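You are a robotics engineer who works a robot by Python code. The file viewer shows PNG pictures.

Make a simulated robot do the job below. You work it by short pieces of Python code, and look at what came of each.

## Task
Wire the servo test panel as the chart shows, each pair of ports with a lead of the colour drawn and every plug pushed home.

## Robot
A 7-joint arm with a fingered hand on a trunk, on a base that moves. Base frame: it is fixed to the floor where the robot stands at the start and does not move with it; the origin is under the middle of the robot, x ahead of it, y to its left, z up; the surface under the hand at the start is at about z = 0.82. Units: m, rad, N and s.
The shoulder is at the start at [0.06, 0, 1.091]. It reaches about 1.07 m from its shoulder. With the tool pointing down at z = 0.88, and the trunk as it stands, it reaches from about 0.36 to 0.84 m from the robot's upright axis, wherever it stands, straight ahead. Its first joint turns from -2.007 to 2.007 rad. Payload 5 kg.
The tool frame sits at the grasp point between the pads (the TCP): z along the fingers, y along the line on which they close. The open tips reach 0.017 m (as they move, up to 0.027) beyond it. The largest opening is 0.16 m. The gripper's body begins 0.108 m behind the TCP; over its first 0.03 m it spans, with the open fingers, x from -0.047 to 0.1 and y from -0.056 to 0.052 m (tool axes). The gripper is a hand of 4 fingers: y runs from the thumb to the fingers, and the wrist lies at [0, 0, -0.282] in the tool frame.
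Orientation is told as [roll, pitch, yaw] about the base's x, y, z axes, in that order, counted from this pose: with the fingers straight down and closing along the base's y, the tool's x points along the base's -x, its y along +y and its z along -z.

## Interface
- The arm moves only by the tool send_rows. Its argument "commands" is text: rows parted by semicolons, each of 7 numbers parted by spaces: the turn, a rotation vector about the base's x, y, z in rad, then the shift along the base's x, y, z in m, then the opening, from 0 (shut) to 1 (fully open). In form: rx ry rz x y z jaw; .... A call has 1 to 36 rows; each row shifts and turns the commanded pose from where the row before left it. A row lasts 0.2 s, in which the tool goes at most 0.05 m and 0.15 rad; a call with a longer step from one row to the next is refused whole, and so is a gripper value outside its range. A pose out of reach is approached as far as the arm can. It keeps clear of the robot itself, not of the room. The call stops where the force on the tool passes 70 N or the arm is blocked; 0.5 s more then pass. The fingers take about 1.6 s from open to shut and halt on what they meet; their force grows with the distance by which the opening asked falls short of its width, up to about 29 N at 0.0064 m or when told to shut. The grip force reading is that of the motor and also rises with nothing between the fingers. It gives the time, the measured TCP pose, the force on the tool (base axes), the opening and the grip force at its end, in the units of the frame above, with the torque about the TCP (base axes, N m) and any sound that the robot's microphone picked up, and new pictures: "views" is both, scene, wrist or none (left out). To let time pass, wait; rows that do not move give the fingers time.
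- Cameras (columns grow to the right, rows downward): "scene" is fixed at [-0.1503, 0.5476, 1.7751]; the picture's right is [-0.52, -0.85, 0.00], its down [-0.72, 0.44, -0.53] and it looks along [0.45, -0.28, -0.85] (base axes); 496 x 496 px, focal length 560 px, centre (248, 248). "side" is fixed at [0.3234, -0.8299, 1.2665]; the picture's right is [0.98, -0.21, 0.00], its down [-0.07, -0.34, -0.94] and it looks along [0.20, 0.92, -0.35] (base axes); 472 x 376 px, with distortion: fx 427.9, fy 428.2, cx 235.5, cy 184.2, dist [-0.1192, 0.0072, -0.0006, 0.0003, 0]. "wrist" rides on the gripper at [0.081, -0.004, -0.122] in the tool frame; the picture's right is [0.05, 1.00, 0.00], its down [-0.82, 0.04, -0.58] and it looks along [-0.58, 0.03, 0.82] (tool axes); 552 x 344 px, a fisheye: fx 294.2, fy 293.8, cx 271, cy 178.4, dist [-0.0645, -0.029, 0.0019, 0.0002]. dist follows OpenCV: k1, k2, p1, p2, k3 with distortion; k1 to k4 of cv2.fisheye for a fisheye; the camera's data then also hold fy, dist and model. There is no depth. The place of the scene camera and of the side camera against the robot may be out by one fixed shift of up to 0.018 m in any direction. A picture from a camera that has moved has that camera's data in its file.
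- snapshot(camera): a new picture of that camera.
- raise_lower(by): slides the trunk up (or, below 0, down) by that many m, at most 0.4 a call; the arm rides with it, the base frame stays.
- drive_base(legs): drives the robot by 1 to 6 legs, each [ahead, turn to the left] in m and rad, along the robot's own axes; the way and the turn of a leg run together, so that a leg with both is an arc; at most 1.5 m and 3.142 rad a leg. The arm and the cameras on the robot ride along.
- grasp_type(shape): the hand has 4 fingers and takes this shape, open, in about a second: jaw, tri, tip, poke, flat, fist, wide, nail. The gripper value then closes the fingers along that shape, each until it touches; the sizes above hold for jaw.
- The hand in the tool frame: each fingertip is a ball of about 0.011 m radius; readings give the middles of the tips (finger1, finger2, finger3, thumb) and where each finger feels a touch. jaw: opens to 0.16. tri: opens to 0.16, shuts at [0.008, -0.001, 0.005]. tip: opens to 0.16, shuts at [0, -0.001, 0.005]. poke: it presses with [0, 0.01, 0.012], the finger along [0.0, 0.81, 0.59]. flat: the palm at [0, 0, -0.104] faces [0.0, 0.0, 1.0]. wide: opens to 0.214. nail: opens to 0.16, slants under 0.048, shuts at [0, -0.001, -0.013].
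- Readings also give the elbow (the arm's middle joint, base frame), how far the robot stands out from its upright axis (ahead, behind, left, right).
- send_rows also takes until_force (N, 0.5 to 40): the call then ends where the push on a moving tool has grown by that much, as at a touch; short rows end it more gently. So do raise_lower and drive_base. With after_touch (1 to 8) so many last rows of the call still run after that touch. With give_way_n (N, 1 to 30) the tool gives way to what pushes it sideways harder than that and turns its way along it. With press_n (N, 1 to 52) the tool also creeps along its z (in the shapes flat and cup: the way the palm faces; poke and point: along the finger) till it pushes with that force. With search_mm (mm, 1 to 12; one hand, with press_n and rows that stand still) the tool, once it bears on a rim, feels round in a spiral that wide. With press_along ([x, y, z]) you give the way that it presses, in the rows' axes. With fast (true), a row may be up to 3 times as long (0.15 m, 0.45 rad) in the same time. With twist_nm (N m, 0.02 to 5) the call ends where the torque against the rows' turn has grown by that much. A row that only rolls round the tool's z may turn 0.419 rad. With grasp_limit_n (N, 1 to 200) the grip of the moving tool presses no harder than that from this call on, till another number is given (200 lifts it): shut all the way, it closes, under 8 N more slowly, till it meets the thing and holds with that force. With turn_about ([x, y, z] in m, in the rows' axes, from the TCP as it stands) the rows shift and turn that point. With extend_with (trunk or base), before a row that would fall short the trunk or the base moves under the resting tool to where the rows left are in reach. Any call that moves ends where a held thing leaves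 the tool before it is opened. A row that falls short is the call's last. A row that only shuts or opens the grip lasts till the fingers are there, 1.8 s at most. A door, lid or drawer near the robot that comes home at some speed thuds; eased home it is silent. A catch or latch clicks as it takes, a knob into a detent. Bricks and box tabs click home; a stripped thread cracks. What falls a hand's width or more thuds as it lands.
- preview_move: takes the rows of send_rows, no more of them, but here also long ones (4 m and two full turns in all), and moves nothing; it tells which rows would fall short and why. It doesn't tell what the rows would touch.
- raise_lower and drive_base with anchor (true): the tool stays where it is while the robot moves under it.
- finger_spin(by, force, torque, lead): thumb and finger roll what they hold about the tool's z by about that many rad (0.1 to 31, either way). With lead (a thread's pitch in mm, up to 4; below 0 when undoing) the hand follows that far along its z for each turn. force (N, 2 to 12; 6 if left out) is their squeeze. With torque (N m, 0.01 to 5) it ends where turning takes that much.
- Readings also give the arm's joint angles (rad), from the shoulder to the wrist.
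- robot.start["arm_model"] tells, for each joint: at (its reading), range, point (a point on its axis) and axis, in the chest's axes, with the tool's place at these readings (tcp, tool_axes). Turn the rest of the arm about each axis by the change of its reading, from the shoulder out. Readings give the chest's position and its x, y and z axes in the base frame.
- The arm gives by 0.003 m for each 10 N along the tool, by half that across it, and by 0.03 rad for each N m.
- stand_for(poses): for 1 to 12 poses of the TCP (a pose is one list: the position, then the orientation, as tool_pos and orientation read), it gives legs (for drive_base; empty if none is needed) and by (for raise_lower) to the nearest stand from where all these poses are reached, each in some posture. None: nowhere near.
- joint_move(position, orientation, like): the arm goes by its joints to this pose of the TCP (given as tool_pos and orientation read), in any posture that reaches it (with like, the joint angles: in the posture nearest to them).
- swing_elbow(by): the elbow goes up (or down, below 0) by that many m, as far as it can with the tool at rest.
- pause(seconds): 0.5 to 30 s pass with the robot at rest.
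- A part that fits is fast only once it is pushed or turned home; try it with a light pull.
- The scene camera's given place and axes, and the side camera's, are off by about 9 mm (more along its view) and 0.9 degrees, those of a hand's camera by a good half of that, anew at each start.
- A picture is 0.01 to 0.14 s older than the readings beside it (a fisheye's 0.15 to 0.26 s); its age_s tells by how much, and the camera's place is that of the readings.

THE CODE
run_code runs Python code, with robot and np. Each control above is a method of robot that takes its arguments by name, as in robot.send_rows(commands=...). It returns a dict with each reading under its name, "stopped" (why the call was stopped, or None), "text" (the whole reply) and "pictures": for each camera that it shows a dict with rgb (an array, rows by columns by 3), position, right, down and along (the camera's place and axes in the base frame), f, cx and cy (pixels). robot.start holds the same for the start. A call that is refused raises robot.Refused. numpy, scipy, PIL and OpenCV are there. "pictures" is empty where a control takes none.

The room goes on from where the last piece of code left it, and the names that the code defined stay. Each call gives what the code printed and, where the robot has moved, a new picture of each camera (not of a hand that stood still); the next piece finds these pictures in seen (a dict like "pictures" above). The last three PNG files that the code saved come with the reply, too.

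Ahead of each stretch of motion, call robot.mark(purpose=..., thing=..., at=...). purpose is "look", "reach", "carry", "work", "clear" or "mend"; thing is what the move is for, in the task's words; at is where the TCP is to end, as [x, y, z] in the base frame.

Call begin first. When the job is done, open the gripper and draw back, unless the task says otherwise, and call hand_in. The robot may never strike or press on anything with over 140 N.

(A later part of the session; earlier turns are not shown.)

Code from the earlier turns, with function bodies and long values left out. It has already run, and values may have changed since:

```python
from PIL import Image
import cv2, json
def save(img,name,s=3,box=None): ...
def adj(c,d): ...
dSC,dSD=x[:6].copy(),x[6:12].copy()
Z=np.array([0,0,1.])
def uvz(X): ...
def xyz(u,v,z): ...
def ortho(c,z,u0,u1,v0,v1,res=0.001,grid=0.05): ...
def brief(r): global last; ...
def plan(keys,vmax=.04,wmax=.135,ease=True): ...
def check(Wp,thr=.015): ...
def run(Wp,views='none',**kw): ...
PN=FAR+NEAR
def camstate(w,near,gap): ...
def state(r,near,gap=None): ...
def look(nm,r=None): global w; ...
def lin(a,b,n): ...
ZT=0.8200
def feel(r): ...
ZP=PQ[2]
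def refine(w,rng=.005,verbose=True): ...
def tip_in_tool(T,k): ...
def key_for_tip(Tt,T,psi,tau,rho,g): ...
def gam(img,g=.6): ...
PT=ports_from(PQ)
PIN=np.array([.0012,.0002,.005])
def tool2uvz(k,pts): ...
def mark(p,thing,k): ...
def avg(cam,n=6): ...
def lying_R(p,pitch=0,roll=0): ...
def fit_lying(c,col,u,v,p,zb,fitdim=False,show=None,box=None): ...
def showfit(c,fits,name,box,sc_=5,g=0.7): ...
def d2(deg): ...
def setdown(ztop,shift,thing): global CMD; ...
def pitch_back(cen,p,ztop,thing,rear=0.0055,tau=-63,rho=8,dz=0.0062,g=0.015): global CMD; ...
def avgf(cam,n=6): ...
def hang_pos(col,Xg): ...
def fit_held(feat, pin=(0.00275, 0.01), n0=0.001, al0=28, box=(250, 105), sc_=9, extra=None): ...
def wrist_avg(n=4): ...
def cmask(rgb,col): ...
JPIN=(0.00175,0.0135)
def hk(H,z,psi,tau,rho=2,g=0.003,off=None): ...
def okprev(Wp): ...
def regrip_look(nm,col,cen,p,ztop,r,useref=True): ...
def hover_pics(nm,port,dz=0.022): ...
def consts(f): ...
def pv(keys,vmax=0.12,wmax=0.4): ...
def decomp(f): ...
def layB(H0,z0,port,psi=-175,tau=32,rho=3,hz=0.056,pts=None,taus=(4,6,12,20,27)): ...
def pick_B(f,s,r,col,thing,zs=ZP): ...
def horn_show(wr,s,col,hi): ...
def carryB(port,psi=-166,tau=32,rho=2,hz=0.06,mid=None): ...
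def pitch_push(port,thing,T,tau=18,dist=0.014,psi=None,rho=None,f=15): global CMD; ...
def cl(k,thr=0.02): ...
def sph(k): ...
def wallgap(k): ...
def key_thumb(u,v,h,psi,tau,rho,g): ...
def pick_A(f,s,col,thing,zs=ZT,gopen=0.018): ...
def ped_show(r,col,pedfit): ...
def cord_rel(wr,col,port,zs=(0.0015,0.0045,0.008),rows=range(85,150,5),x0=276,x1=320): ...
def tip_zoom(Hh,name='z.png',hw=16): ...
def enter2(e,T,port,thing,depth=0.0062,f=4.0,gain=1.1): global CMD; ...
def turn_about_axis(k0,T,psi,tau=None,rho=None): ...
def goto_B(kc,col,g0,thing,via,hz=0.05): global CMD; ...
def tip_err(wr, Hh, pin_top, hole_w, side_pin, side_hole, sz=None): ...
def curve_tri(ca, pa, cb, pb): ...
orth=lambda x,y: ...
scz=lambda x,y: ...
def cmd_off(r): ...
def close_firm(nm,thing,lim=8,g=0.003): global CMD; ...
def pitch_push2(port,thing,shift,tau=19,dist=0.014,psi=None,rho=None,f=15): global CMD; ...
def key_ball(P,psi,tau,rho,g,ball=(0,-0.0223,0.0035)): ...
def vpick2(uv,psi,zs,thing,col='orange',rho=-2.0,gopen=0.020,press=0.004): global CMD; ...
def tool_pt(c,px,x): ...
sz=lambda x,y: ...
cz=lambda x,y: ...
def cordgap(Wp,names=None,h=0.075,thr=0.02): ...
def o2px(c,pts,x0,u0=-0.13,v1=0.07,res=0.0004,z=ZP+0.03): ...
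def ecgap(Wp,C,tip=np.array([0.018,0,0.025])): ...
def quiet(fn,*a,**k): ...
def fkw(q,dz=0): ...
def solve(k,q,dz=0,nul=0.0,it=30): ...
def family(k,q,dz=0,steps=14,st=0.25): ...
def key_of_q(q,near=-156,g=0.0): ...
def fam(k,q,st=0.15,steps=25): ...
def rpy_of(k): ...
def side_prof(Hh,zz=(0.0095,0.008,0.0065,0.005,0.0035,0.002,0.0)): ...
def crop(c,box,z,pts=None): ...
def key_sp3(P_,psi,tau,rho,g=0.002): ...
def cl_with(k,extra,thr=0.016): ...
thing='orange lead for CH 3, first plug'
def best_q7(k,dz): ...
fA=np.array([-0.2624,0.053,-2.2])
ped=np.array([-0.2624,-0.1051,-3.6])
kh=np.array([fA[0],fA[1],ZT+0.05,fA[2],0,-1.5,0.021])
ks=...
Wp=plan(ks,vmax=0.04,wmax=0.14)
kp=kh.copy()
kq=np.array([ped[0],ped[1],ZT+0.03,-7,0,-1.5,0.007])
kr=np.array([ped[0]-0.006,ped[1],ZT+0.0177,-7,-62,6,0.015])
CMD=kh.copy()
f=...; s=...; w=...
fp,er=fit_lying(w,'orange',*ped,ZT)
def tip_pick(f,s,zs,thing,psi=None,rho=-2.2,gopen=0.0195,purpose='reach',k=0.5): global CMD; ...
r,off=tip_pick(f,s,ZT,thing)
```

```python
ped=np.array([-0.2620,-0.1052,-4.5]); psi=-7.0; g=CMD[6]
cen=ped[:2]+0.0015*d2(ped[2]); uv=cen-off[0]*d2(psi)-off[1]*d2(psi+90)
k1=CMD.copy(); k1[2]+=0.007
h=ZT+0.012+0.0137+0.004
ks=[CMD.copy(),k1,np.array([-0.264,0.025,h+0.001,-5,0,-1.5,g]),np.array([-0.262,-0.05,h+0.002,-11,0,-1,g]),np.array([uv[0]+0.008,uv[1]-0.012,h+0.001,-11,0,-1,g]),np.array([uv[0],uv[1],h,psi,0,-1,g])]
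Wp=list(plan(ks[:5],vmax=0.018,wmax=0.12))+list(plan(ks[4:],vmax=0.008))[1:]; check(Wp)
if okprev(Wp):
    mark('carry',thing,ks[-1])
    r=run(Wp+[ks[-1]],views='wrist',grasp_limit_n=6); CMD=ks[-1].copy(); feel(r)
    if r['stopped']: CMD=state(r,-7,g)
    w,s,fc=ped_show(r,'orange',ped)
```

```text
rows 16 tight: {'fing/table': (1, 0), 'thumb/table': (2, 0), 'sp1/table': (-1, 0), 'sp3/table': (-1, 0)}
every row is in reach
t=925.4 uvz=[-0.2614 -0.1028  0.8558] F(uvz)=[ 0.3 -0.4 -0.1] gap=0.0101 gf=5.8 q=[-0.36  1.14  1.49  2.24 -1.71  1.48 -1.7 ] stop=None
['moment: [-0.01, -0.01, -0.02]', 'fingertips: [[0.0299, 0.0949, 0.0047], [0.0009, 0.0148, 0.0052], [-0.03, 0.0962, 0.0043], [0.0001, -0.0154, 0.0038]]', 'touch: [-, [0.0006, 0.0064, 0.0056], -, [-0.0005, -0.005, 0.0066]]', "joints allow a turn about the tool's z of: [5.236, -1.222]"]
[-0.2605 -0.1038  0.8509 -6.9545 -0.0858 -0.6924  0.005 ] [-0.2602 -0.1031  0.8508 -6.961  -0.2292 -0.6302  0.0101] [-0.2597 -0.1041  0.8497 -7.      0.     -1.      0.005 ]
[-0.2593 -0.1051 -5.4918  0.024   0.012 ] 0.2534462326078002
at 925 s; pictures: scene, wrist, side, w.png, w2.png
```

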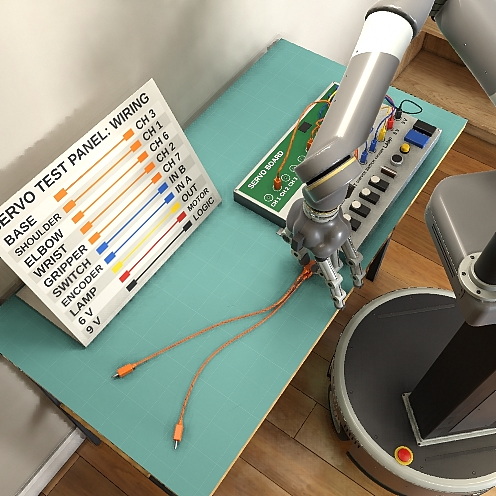

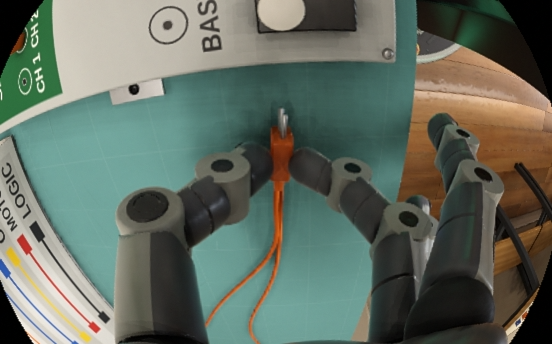

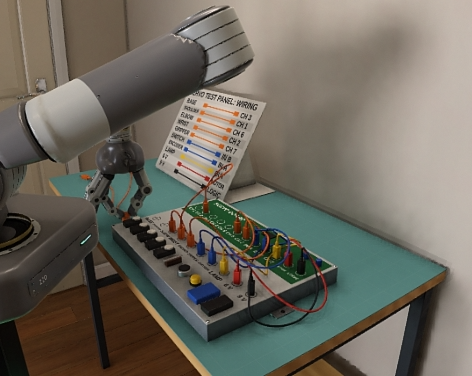

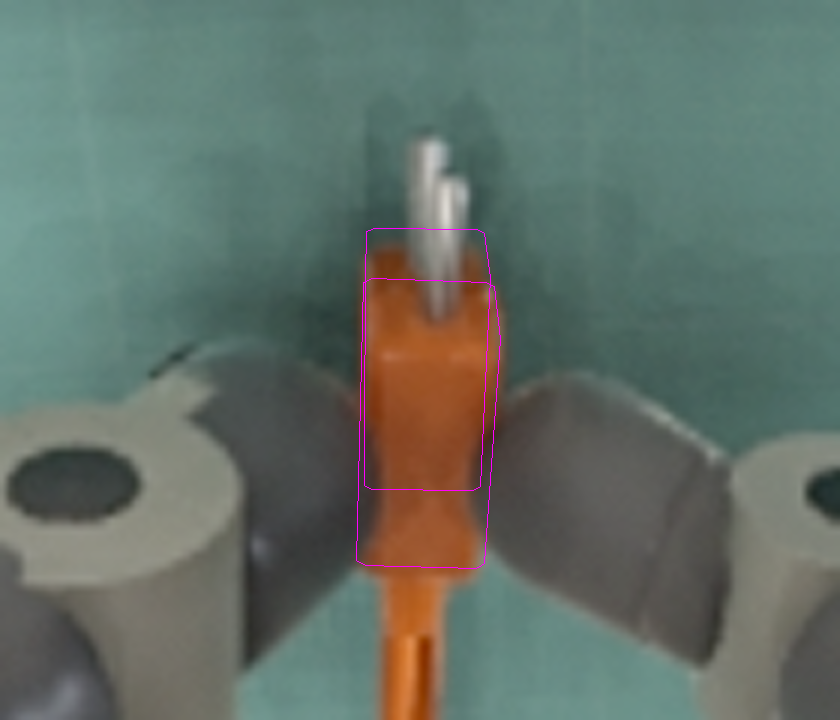

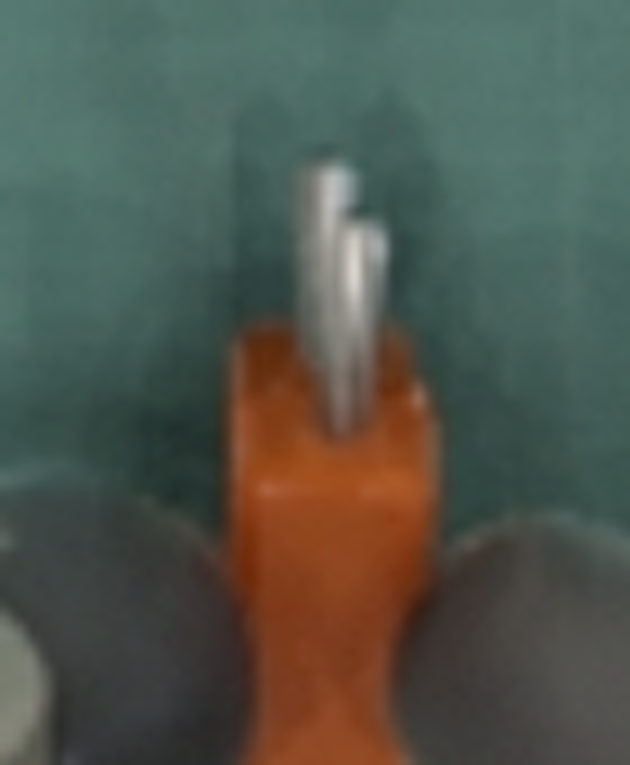

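```python
r=setdown(ZT+0.012,np.array([-0.0008,0.0002]),thing)
w=look('sd',r); s=camstate(w,CMD[3],CMD[6]); print(s)
cen=CMD[:2]+0.5*(s[:2]-CMD[:2])+off[0]*d2(CMD[3])+off[1]*d2(CMD[3]+90); print(cen)
kr=np.array([*(cen-0.006*d2(-6.5)),ZT+0.012+0.0057,-6.5,-62,6,0.0155])
if okprev(lin(CMD,kr,10)):
    r=pitch_back(cen,-6.5,ZT+0.012,thing,rear=0.0058,tau=-62,rho=6,dz=0.0057,g=0.0158)
    f,s,rear,left,ab=regrip_look('rg','orange',cen,-6.5,ZT+0.012,r,useref=False)
```

```text
t=926.3 uvz=[-0.2616 -0.1026  0.8492] F(uvz)=[-0.   0.2  2.5] gap=0.0102 gf=5.9 q=[-0.37  1.14  1.48  2.24 -1.72  1.47 -1.69] stop=None
['moment: [-0.03, 0.01, 0.0]', 'fingertips: [[0.0299, 0.0949, 0.0047], [0.0009, 0.0148, 0.0052], [-0.03, 0.0962, 0.0043], [0.0001, -0.0154, 0.0038]]', 'touch: [-, [0.0, 0.0075, 0.0057], -, [-0.0002, -0.0051, 0.0061]]', "joints allow a turn about the tool's z of: [5.236, -1.222]"]
[-0.26   -0.102   0.8447 -6.9298  0.0084 -0.8224  0.005 ]
[-0.261  -0.1041]
every row is in reach
t=929.2 uvz=[-0.2729 -0.102   0.8384] F(uvz)=[0.1 0.3 0.2] gap=0.0163 gf=0.0 q=[-1.36  1.16  0.62  1.42 -1.7   2.46 -2.59] stop=None
['moment: [-0.05, 0.0, -0.01]', 'fingertips: [[0.0302, 0.1241, -0.0146], [0.0004, 0.0176, 0.0063], [-0.0301, 0.1231, -0.0116], [0.0001, -0.0192, 0.0044]]', "joints allow a turn about the tool's z of: [5.76, -0.349]"]
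plug [-0.2599 -0.1042 -3.4633] rms 0.21 from rear 4.4 left -0.2 above axis -0.1 relyaw 3.0
at 929 s; pictures: scene, wrist, side, w.png
```

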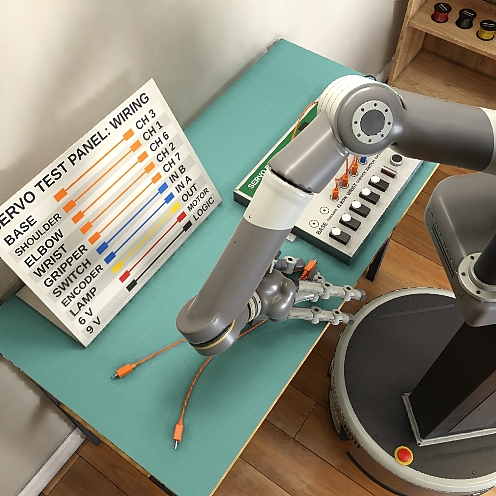

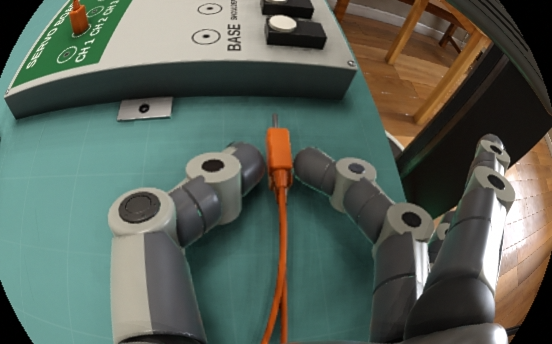

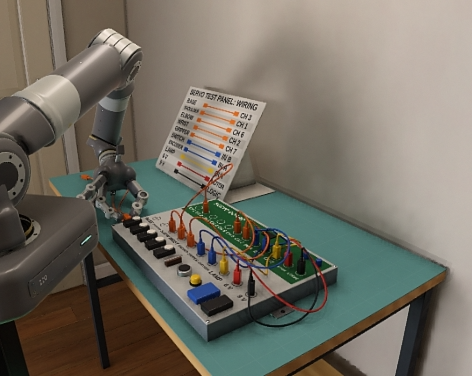

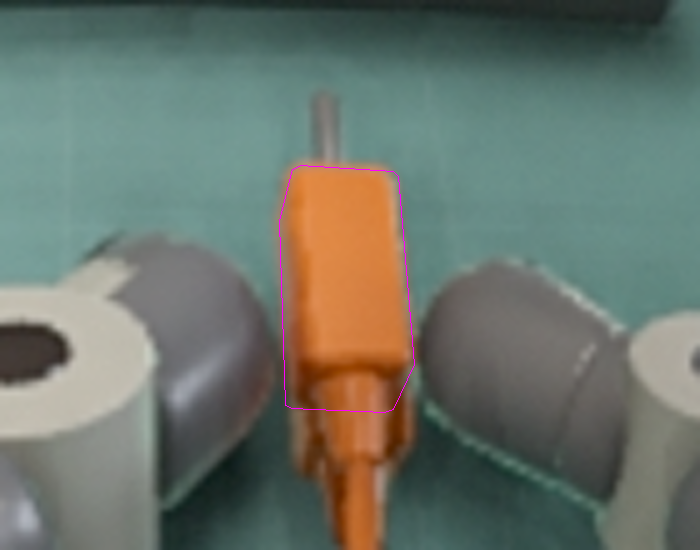

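```python
k=CMD.copy(); k[:2]+=0.0016*d2(-4); k[3]=-3.5; k[2]+=0.0002
k2=k.copy(); k2[6]=0.003
if okprev([CMD,k,k]):
    mark('reach',thing,k)
    r=run([CMD,k,k,k2,k2,k2,k2],grasp_limit_n=9,views='wrist'); CMD=k2.copy(); feel(r)
    f,s,rear,left,ab=regrip_look('rg2',"orange",f[:2],-3.5,ZT+0.012,r,useref=False)
scp=adj(avg('scene',4),dSC); print(fit_lying(scp,'orange',-0.62,0.04,165,ZT))
Image.fromarray(gam(ortho(scp,ZT+0.006,-0.75,-0.15,-0.22,0.22,0.0007,0.05),0.8)).save('t.png')
```

```text
every row is in reach
t=931.1 uvz=[-0.2696 -0.1024  0.8389] F(uvz)=[ 0.1 -0.5  0.7] gap=0.0103 gf=3.4 q=[-1.37  1.15  0.63  1.45 -1.71  2.44 -2.59] stop=None
['moment: [0.01, 0.01, 0.01]', 'fingertips: [[0.0299, 0.1087, -0.0017], [0.0001, 0.0148, 0.0063], [-0.0302, 0.1063, 0.0002], [0.0, -0.0171, 0.004]]', 'touch: [-, [-0.0011, 0.0062, 0.005], -, [-0.0014, -0.0067, 0.0047]]', "joints allow a turn about the tool's z of: [5.76, -0.349]"]
plug [-0.2588 -0.1032 -1.3163] rms 0.20 from rear 5.3 left -0.2 above axis 0.5 relyaw 2.2
(array([ -0.6306,   0.0586, 157.1917,   0.024 ,   0.012 ]), 0.11952660579600163)
at 931 s; pictures: scene, wrist, side, w.png, t.png
```

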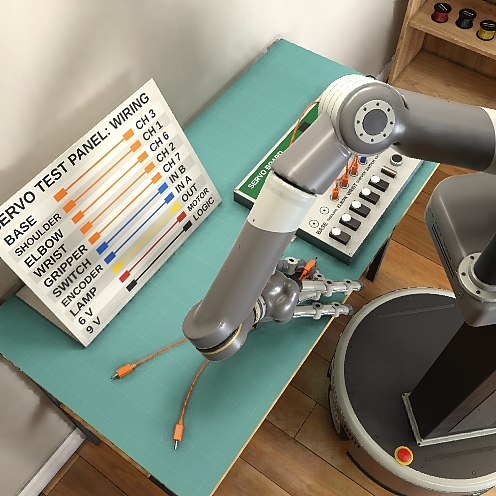

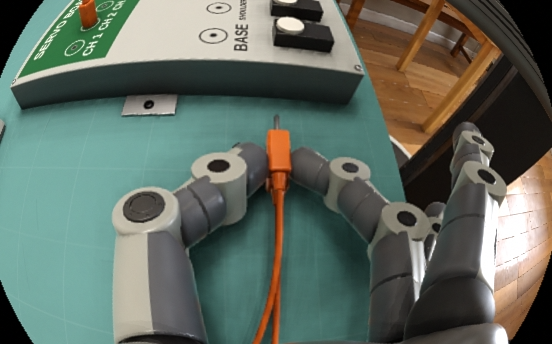

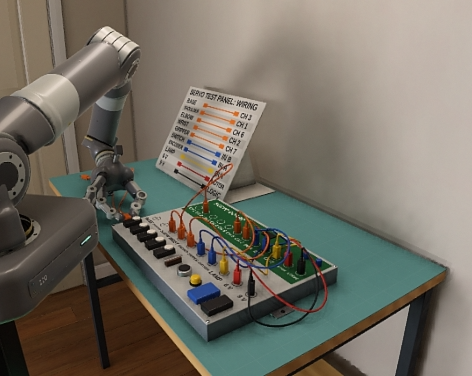

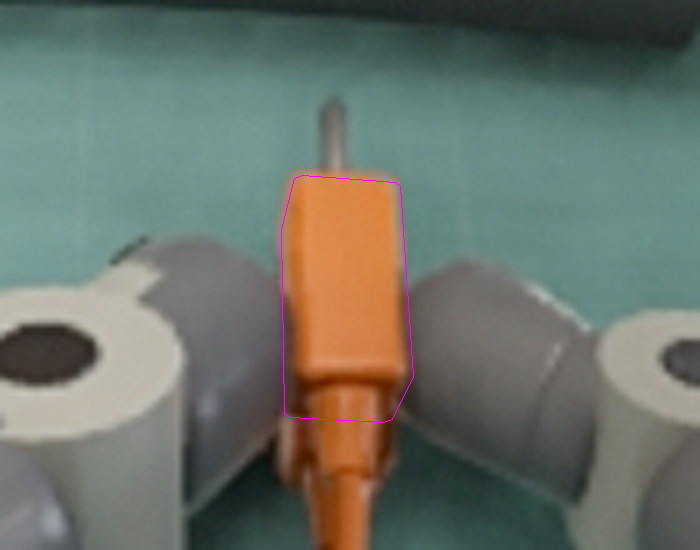

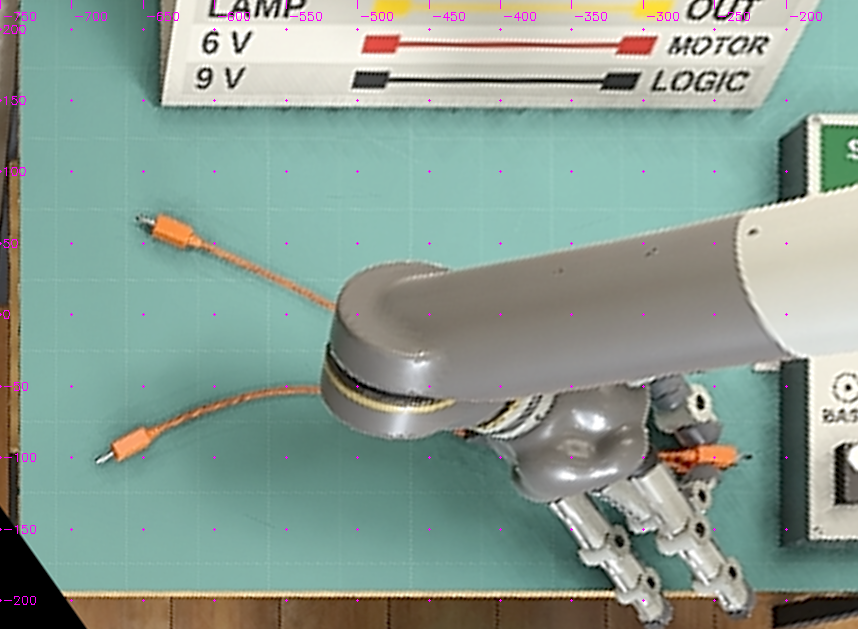

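```python
k1=CMD.copy(); k1[6]=0.0; k1[2]+=0.001; k2=k1.copy(); k2[2]+=0.010
mark('carry',thing,k2)
r=run([CMD,k1,k1]+list(lin(k1,k2,4))[1:]+[k2],grasp_limit_n=12,views='wrist'); CMD=k2.copy(); feel(r)
w=look('rg3',r); save(gam(w['rgb'],0.8),'w2.png',5,(210,95,350,205))
g=0.0; H0=np.array([-0.345,-0.01])
ks=[CMD.copy(),np.array([-0.272,-0.098,ZT+0.08,-8,-54,5,g]),np.array([-0.29,-0.06,ZT+0.22,-16,-25,3,g]),hk(H0+[-0.02,0],1.17,-24,-3,g=g),hk(H0+[-0.015,0],1.235,-45,4,g=g),hk(H0,1.245,-110,4,g=g),hk(H0,1.235,-178,4,g=g)]
Wp=plan(ks,vmax=0.03,wmax=0.12); check(Wp,0.04); print(okprev(Wp)); print(np.round(Wp[::3],3))
```

```text
t=932.7 uvz=[-0.2706 -0.1023  0.8518] F(uvz)=[ 0.1  0.9 -0.2] gap=0.0097 gf=5.4 q=[-1.37  1.12  0.62  1.46 -1.7   2.45 -2.6 ] stop=None
['moment: [0.0, 0.0, 0.0]', 'fingertips: [[0.0299, 0.0991, 0.0031], [-0.0002, 0.0145, 0.0059], [-0.0292, 0.1076, -0.0012], [0.0, -0.0171, 0.004]]', 'touch: [-, [-0.0008, 0.006, 0.0044], -, [0.0004, -0.0055, 0.0042]]', "joints allow a turn about the tool's z of: [5.76, -0.349]"]
rows 36 tight: {'fing/table': (19, 0), 'thumb/table': (16, 0), 'f2d/table': (28, 0), 'thd/table': (23, 0), 'thk/table': (32, 0), 'sp3/table': (4, 0), 'sp3d/table': (12, 0), 'sp3k/table': (26, 0), 'box/table': (34, 0)}
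every row is in reach
True
[[  -0.266   -0.104    0.849   -3.5    -62.       6.       0.   ]
 [  -0.275   -0.094    0.922   -9.448  -49.987    4.64     0.   ]
 [  -0.285   -0.07     1.006  -14.109  -31.802    3.381    0.   ]
 [  -0.302   -0.046    1.09   -18.484  -15.893    2.514    0.   ]
 [  -0.322   -0.03     1.174  -24.599   -2.483    2.       0.   ]
 [  -0.326   -0.043    1.234  -43.221    3.933    2.       0.   ]
 [  -0.334   -0.049    1.24   -63.536    4.       2.       0.   ]
 [  -0.346   -0.053    1.244  -83.855    4.       2.       0.   ]
 [  -0.358   -0.055    1.245 -104.174    4.       2.       0.   ]
 [  -0.369   -0.053    1.245 -124.493    4.       2.       0.   ]
 [  -0.378   -0.042    1.242 -144.812    4.       2.       0.   ]
 [  -0.387   -0.025    1.238 -165.131    4.       2.       0.   ]
 [  -0.393   -0.012    1.235 -178.       4.       2.       0.   ]]
at 933 s; pictures: scene, wrist, side, w2.png
```

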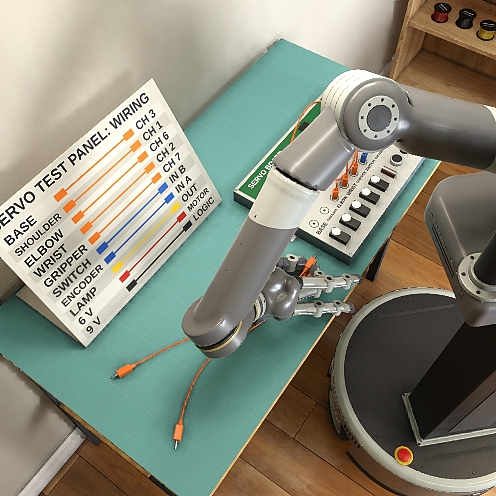

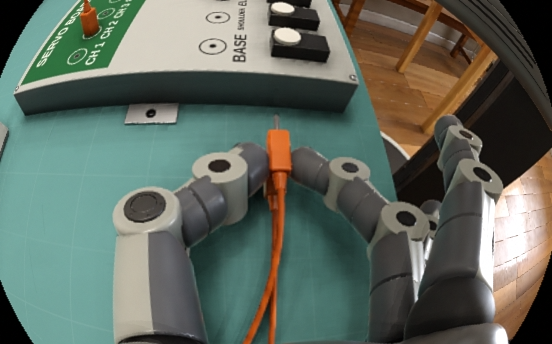

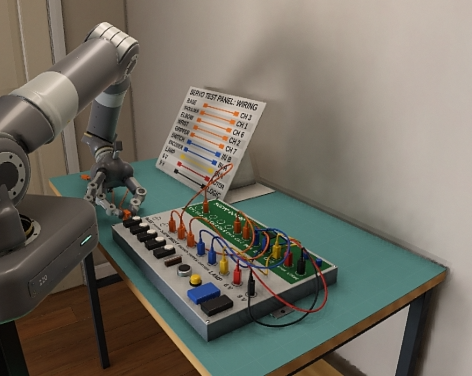

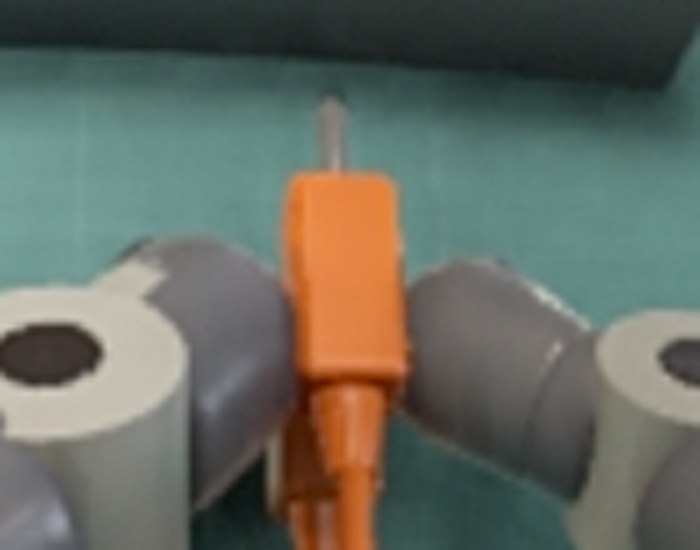

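```python
mark('carry',thing,ks[-1])
r=run([CMD,CMD]+list(Wp[1:])+[ks[-1]],grasp_limit_n=17,views='wrist'); CMD=ks[-1].copy(); feel(r)
if r['stopped']: CMD=state(r,-90,0.0)
else:
    r=robot.pause(seconds=2.5); brief(r)
    for i in range(3): print(hang_pos('orange',xyz(H0[0],H0[1],ZT+0.065)))
w=look('hang'); save(gam(w['rgb'],0.8),'w2.png',5,(210,95,350,205))
```

```text
t=937.0 uvz=[-0.3346 -0.0487  1.2463] F(uvz)=[1.4 0.6 1. ] gap=0.0094 gf=7.5 q=[-0.47  0.39  1.45  1.4  -1.04  1.96 -1.61] stop=None
t=941.3 uvz=[-0.3907 -0.0117  1.241 ] F(uvz)=[ 0.3  0.9 -0.5] gap=0.0089 gf=8.0 q=[-1.08  0.52  0.92  1.04 -1.28  2.25  0.2 ] stop=None
['moment: [-0.02, -0.02, -0.02]', 'fingertips: [[0.0298, 0.0941, 0.0051], [-0.0002, 0.0145, 0.0059], [-0.029, 0.0941, 0.005], [0.0002, -0.0159, 0.004]]', 'touch: [-, [0.0003, 0.0057, 0.0051], -, [0.0002, -0.0062, 0.0045]]', "joints allow a turn about the tool's z of: [2.793, -3.142]"]
t=943.8 uvz=[-0.3906 -0.0117  1.2409] F(uvz)=[-0.1 -0.2 -0.5] gap=0.0089 gf=7.4 q=[-1.08  0.52  0.92  1.04 -1.28  2.24  0.2 ] stop=None
[-0.3473 -0.0099  0.894 ]
[-0.3474 -0.0099  0.8941]
[-0.3473 -0.0099  0.894 ]
at 944 s; pictures: scene, wrist, side, w2.png
```

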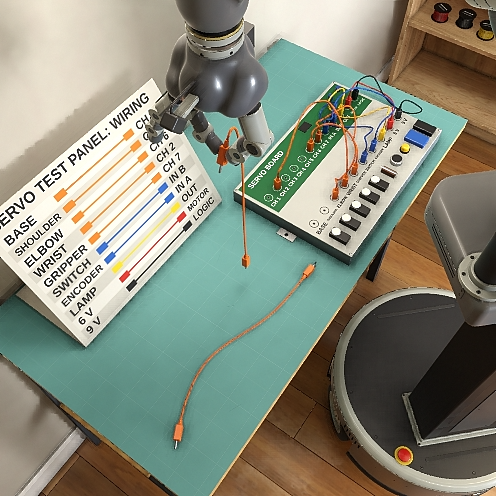

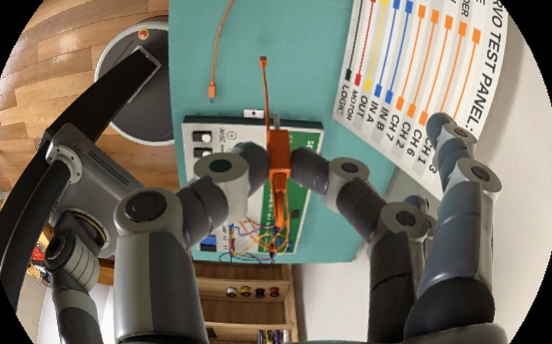

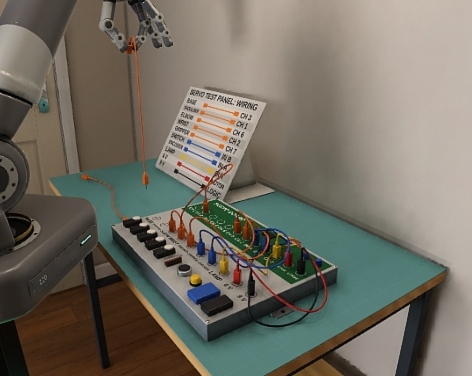

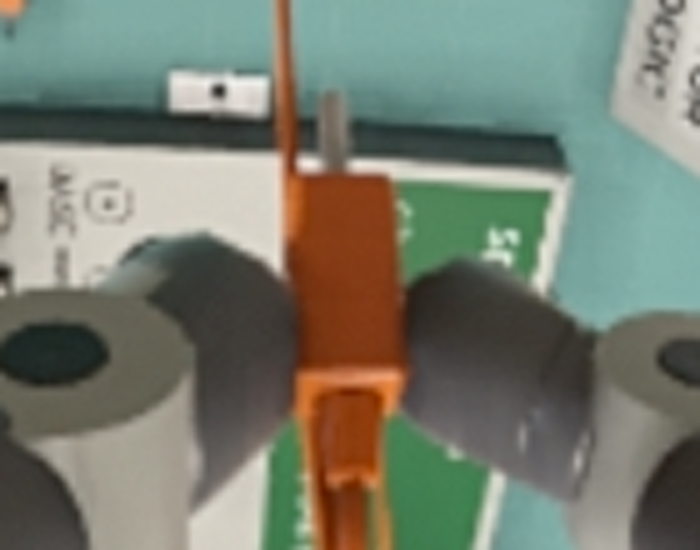

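```python
sd8=adj(avgf('side',4),dSD); sc8=adj(avgf('scene',4),dSC)
Image.fromarray(np.hstack([crop(sc8,(250,90,400,230),5),crop(sd8,(130,120,290,260),5)])).save('t.png')
WL=np.array([(-142,54,34),(-140,53,47),(-133,51,64),(-117,51,85),(-96,54,106),(-71,58,128),(-41,60,146),(-21,49,153),(-10,32,155),(-13,11,146),(-18,-11,125),(-29,-32,100),(-44,-48,76),(-53,-58,42)])/1000+[0,0,ZP]
tt=np.linspace(0,len(WL)-1,120); WLD=np.c_[[np.interp(tt,range(len(WL)),WL[:,j]) for j in range(3)]].T
z0=1.1865; H1=np.array([-0.322,-0.010]); g=0.0
rel=[(0,0,0),(0.045,0.001,-0.021),(0.109,0.004,-0.060),(0.176,0.006,-0.108),(0.235,0.008,-0.168),(0.265,0.016,-0.212)]
ks=[CMD.copy()]+[hk(H1+np.array(p_[:2]),z0+p_[2],ps,t_,g=g) for p_,ps,t_ in zip(rel,(-178,-178,-176,-172,-166,-162),(4,4,6,10,18,25))]
ks+=[np.array([-0.104,0.022,ZP+0.088,-160,28,3,g])]
Wp=plan(ks,vmax=0.022,wmax=0.1); check(Wp,0.03); print(okprev(Wp)); print(np.round(np.array(ks)-[0,0,ZP,0,0,0,0],3)); print(ecgap(Wp,WLD,np.array([0.016,0,0.028])))
```

```text
rows 23 tight: {}
every row is in reach
True
[[  -0.393   -0.012    0.379 -178.       4.       2.       0.   ]
 [  -0.37    -0.012    0.33  -178.       4.       2.       0.   ]
 [  -0.325   -0.011    0.309 -178.       4.       2.       0.   ]
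 [  -0.26    -0.009    0.27  -176.       6.       2.       0.   ]
 [  -0.191   -0.01     0.222 -172.      10.       2.       0.   ]
 [  -0.126   -0.012    0.162 -166.      18.       2.       0.   ]
 [  -0.091   -0.005    0.118 -162.      25.       2.       0.   ]
 [  -0.104    0.022    0.088 -160.      28.       3.       0.   ]]
[(377, 'sp3'), (368, 'sp3'), (349, 'sp3'), (328, 'sp3'), (308, 'sp3'), (288, 'sp3'), (269, 'sp3'), (249, 'sp3'), (230, 'sp3'), (211, 'sp3'), (192, 'sp3'), (173, 'sp3'), (155, 'sp3'), (136, 'sp3'), (118, 'sp3'), (100, 'sp3'), (82, 'sp3'), (65, 'sp3'), (49, 'sp3'), (35, 'sp3'), (27, 'f2d'), (12, 'f2d'), (6, 'f2d'), (4, 'fing')]
at 944 s; pictures: scene, wrist, side, t.png
```

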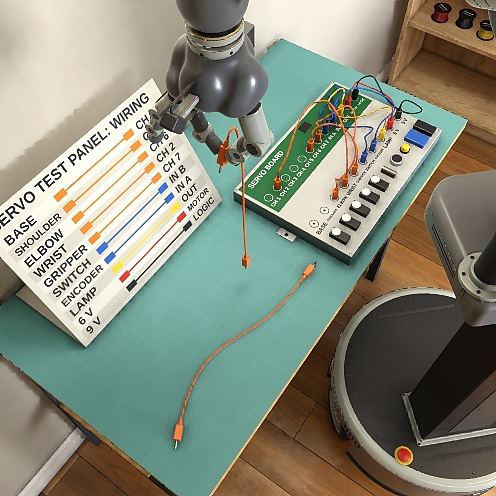

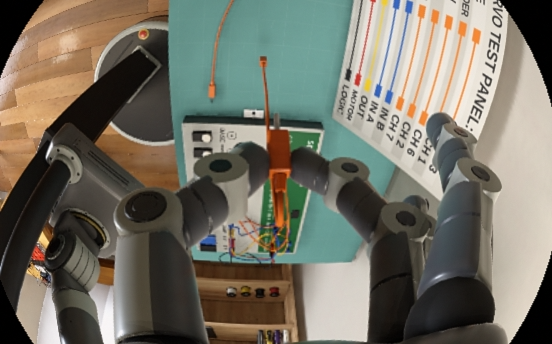

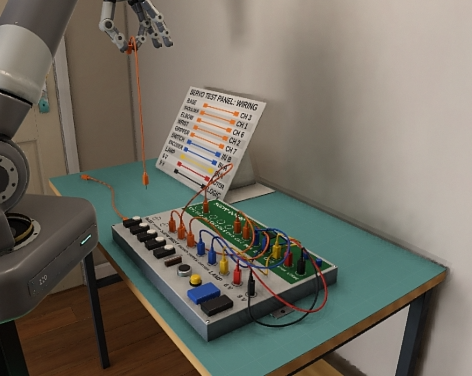

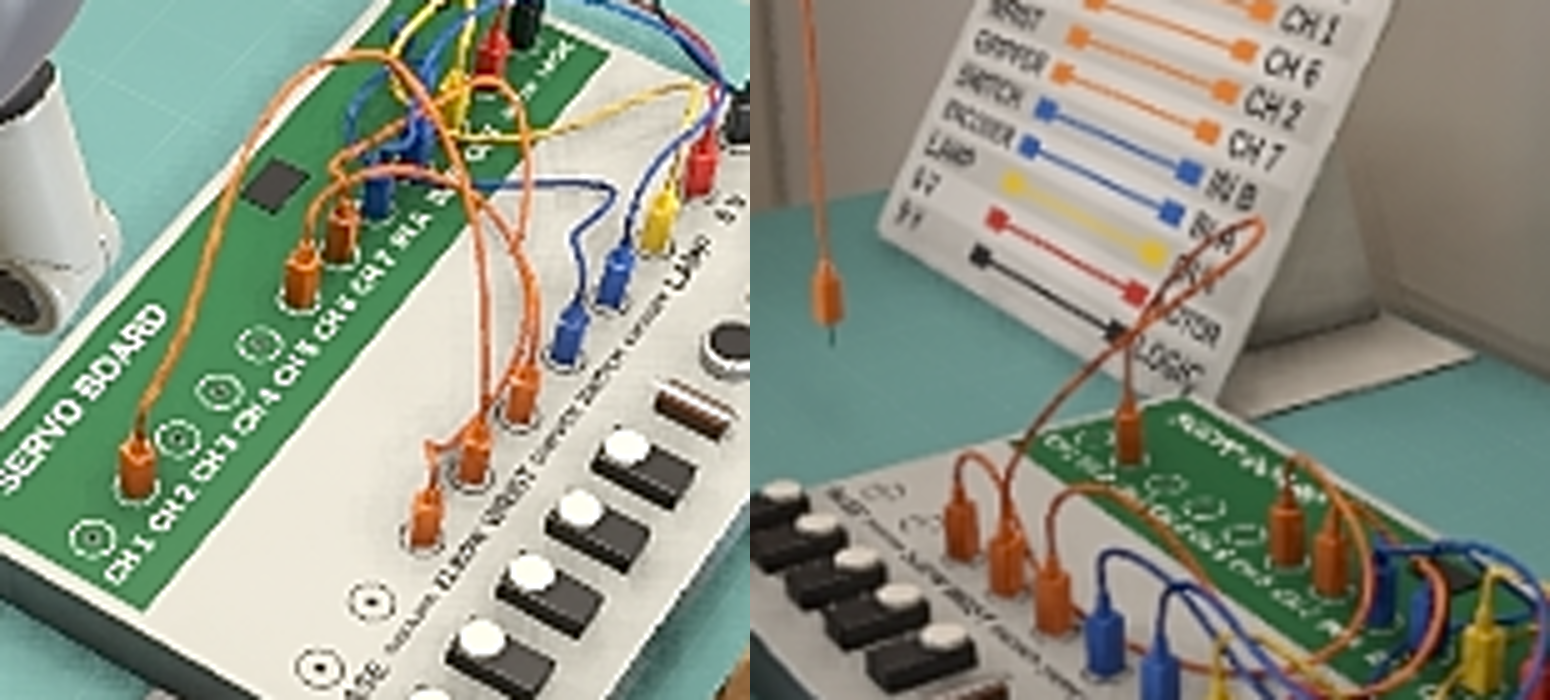

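```python
mark('carry',thing,ks[-1])
r=run(list(Wp)+[ks[-1]],views='wrist'); CMD=ks[-1].copy(); feel(r)
if r['stopped']: CMD=state(r,-170,0.0)
w=look('hov3'); wr,ob=refine(w); s=camstate(wr,CMD[3],CMD[6]); print(s)
Image.fromarray(cv2.resize(np.ascontiguousarray(gam(wrist_avg(4)['rgb'].astype(np.uint8),0.65)[105:195,250:310]),None,fx=9,fy=9,interpolation=cv2.INTER_CUBIC)).save('w.png')
sd8=adj(avgf('side',4),dSD); sc8=adj(avgf('scene',4),dSC)
Image.fromarray(np.hstack([crop(sc8,(220,110,400,290),4),crop(sd8,(110,130,290,310),4)])).save('t.png')
```

```text
t=948.9 uvz=[-0.1047  0.0211  0.9497] F(uvz)=[0.3 0.3 0.3] gap=0.0083 gf=8.0 q=[-0.54  0.41  0.91  2.1  -1.29  1.32  0.5 ] stop=None
['moment: [-0.03, -0.01, 0.01]', 'fingertips: [[0.0298, 0.0941, 0.0051], [-0.0002, 0.0145, 0.0059], [-0.0296, 0.095, 0.005], [0.0002, -0.0159, 0.004]]', 'touch: [-, [0.0011, 0.0059, 0.0049], -, [0.0, -0.0061, 0.0047]]', "joints allow a turn about the tool's z of: [2.443, -3.491]"]
rings ['CH2', 'CH3', 'CH4', 'CH5', 'ELBOW'] d [-1.2 -0.2  0.3  0.3 -1.1 -1.5] rms 0.09
[  -0.1026    0.0225    0.9456 -159.9026   27.9472    2.9355    0.    ]
at 949 s; pictures: scene, wrist, side, w.png, t.png
```

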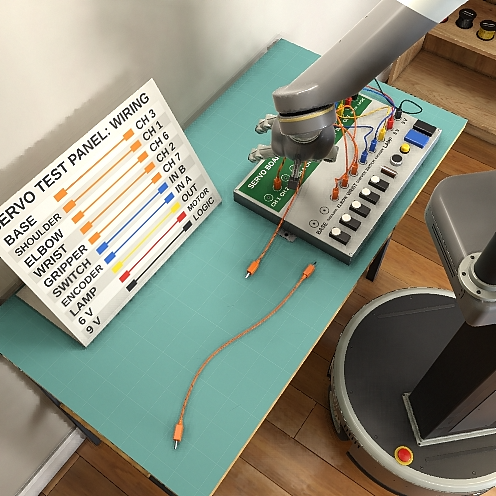

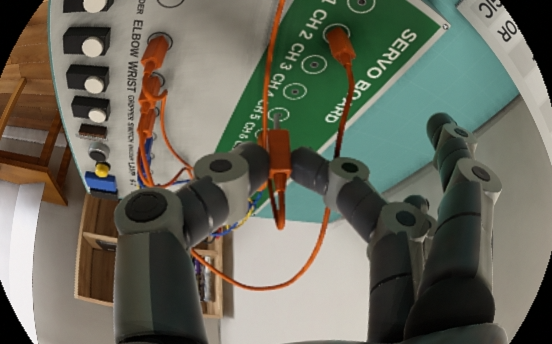

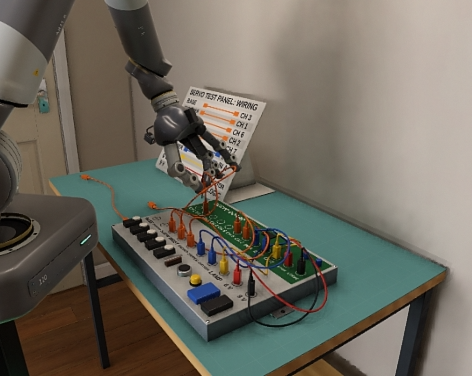

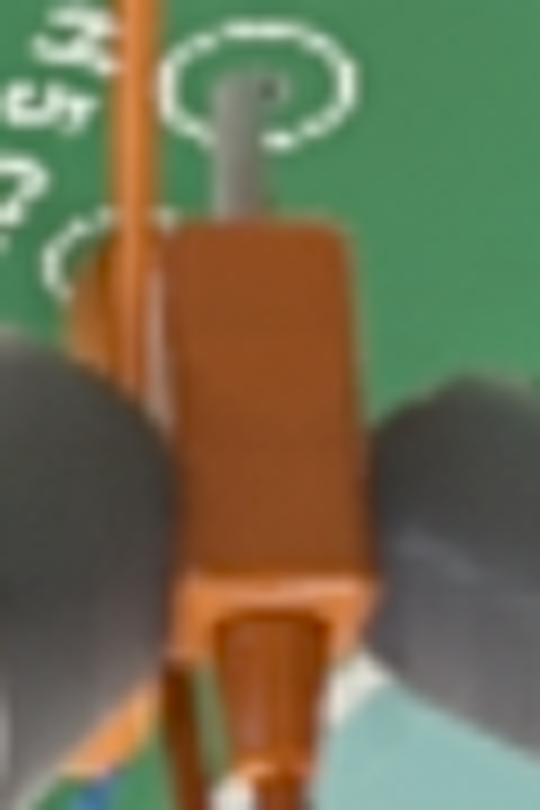

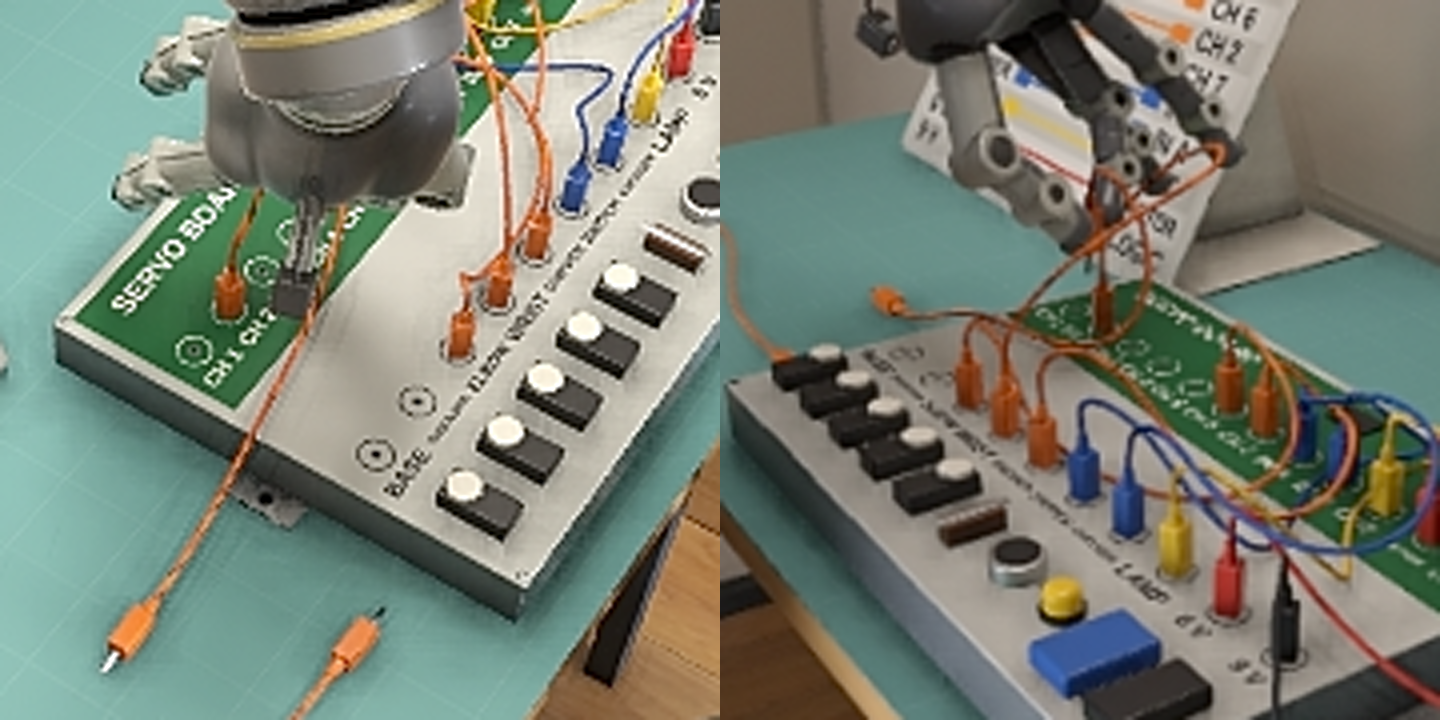

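```python
par,T=fit_held(dict(tip=(236,72),fl=(175,221),fr=(348,217),rl=(186,576),rr=(374,574)),pin=JPIN,n0=0.001,al0=30)
print(np.linalg.norm(T),np.degrees(np.arctan2(T[0],T[2])))
Hh=PT[PN.index('CH3')]
kk=key_for_tip(T,Hh+0.007*Z,-160,30,3,CMD[6]); kk[:2]+=[-0.0012,-0.0002]; kk[2]-=0.0007; print(kk,cl(kk))
km=np.array([-0.104,0.030,ZP+0.058,-160,29,3,CMD[6]])
Wp=plan([CMD,km,kk],vmax=0.010,wmax=0.07); print(ecgap(Wp,WLD,T))
if okprev(Wp):
    mark('carry',thing,kk)
    r=run(list(Wp)+[kk]*2,views='wrist'); CMD=kk.copy(); feel(r)
    if not r['stopped']:
        w,wr,s,sdp=hover_pics('hov3b','CH3'); tip_zoom(Hh)
```

```text
par [ 3.2 -0.1  7.3 35.3 -4.2  2.7] sd [0.4 0.1 0.8 0.7 0.3 1.4] tip [ 0.0179 -0.0019  0.0281] res [ 0.5  0.7 -1.7 -1.4 -0.3  0.4  0.4  0.2  0.6  0.2  0.5  0.9  0.3]
0.033344906415756534 32.54700586233175
[  -0.1088    0.0542    0.8961 -160.       30.        3.        0.    ] {'fing/CH2': 15}
[(4, 'fing'), (1, 'f2d'), (-6, 'f2d'), (-8, 'f2d'), (-4, 'f2d'), (3, 'f2d'), (11, 'f2d'), (16, 'f2d'), (18, 'f2d')]
every row is in reach
t=951.1 uvz=[-0.1102  0.0522  0.9012] F(uvz)=[-0.2 -0.3  0.1] gap=0.0082 gf=8.2 q=[-0.67  0.57  0.79  2.03 -1.44  1.34  0.6 ] stop=None
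['moment: [-0.01, -0.01, -0.02]', 'fingertips: [[0.0298, 0.0941, 0.0051], [-0.0002, 0.0145, 0.0059], [-0.0296, 0.095, 0.005], [0.0002, -0.0159, 0.004]]', 'touch: [-, [-0.0001, 0.0059, 0.0051], -, [-0.0001, -0.0055, 0.005]]', "joints allow a turn about the tool's z of: [2.443, -3.491]"]
rings ['CH1', 'CH3', 'CH4', 'SHOULDER', 'ELBOW'] d [-1.3 -0.3  0.   0.  -4.8  0.2] rms 0.08
[  -0.109     0.0548    0.8977 -160.0308   30.1628    3.2481    0.    ] [  -0.109     0.0531    0.8963 -159.9974   30.0739    3.1744    0.0082]
side axis [0.52 0.85] centre col 740 12.5 px/mm; z=0 at row 735
hole px [303 191] side axis [0.52 0.85] 18 px/mm centre col 864
at 951 s; pictures: scene, wrist, side, w.png, z.png
```

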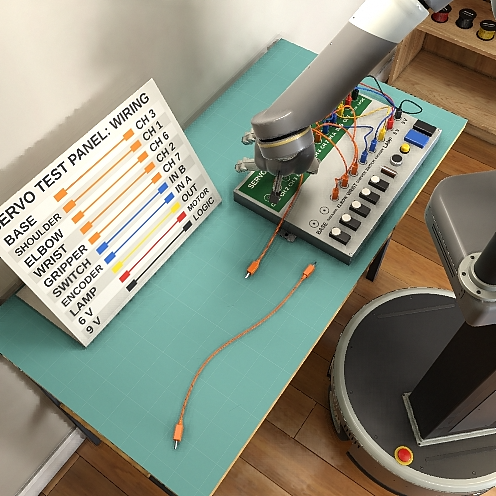

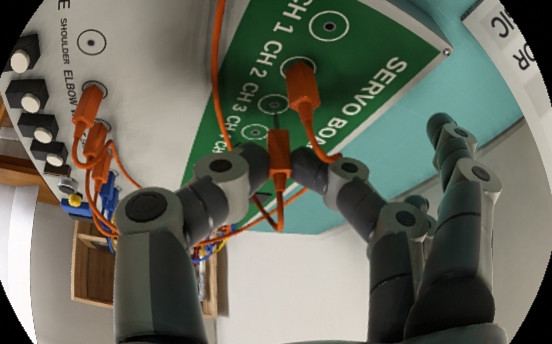

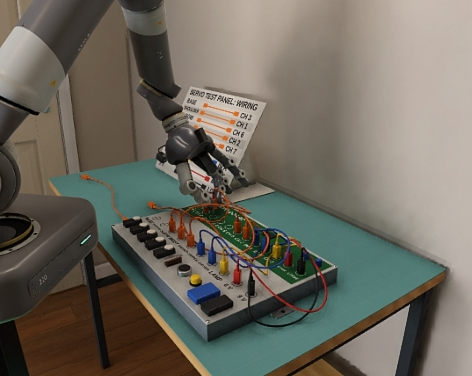

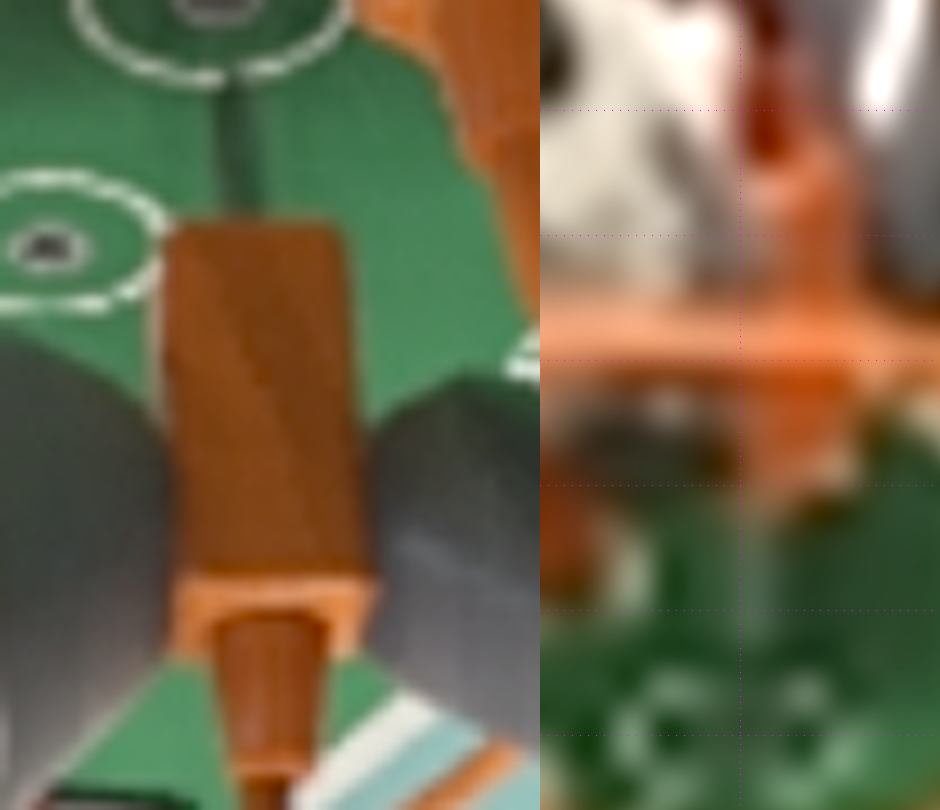

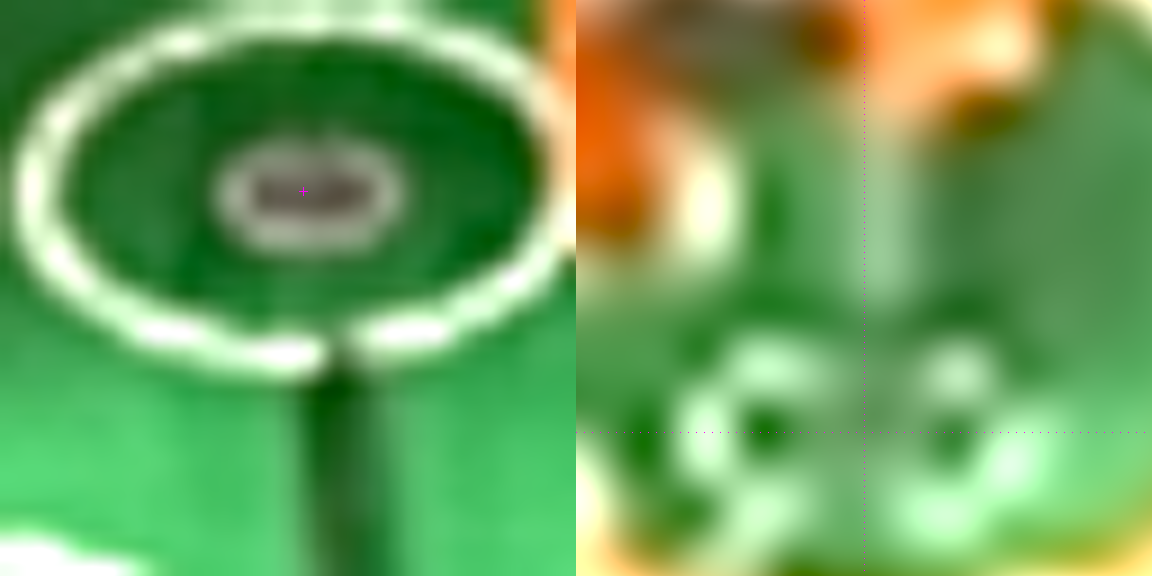

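```python
E=tip_err(wr,Hh,(342,338),(311,194),(880,None),(859,437))
Tm=tip_in_tool(xyz(*(uvz(Hh)+E)),s); print(Tm,np.linalg.norm(Tm),np.degrees(np.arctan2(Tm[0],Tm[2])))
Em=tool2uvz(s,[T+PIN])[0]-uvz(Hh); print('model',np.round(Em*1000,1))
k=CMD.copy(); k[:2]-=1.1*(0.75*E[:2]+0.25*Em[:2]); k[2]-=E[2]-0.003
mark('carry',thing,k)
r=run([CMD,(CMD+k)/2,k,k,k],views='none'); CMD=k.copy()
s_old=s.copy()
w=look('c3_a'); wr,ob=refine(w); s=camstate(wr,CMD[3],CMD[6]); print(s,(s-s_old)[:3]*1000)
print('pred err',np.round((tool2uvz(s,[Tm+PIN])[0]-uvz(Hh))*1000,1))
tip_zoom(Hh)
```

```text
tip err mm [0.58 1.02 6.03] res [ 0.  0. -0.]
[ 0.0172 -0.0023  0.0307] 0.035220329222493234 29.210907624672767
model [-1.4  0.6  7.9]
t=952.0 uvz=[-0.1099  0.0521  0.8985] F(uvz)=[ 0.3 -0.   0.2] gap=0.0082 gf=8.2 q=[-0.67  0.57  0.79  2.04 -1.45  1.33  0.61] stop=None
rings ['CH1', 'CH2', 'CH3', 'CH4', 'SHOULDER', 'ELBOW'] d [-1.8  1.  -0.1 -0.7 -1.8  0.2] rms 0.22
[  -0.1079    0.0538    0.895  -159.9943   30.1835    3.2984    0.    ] [ 1.0282 -1.0063 -2.7459]
pred err [1.6 0.  3.3]
hole px [291 189] side axis [0.52 0.85] 18 px/mm centre col 864
at 952 s; pictures: scene, wrist, side, z.png
```

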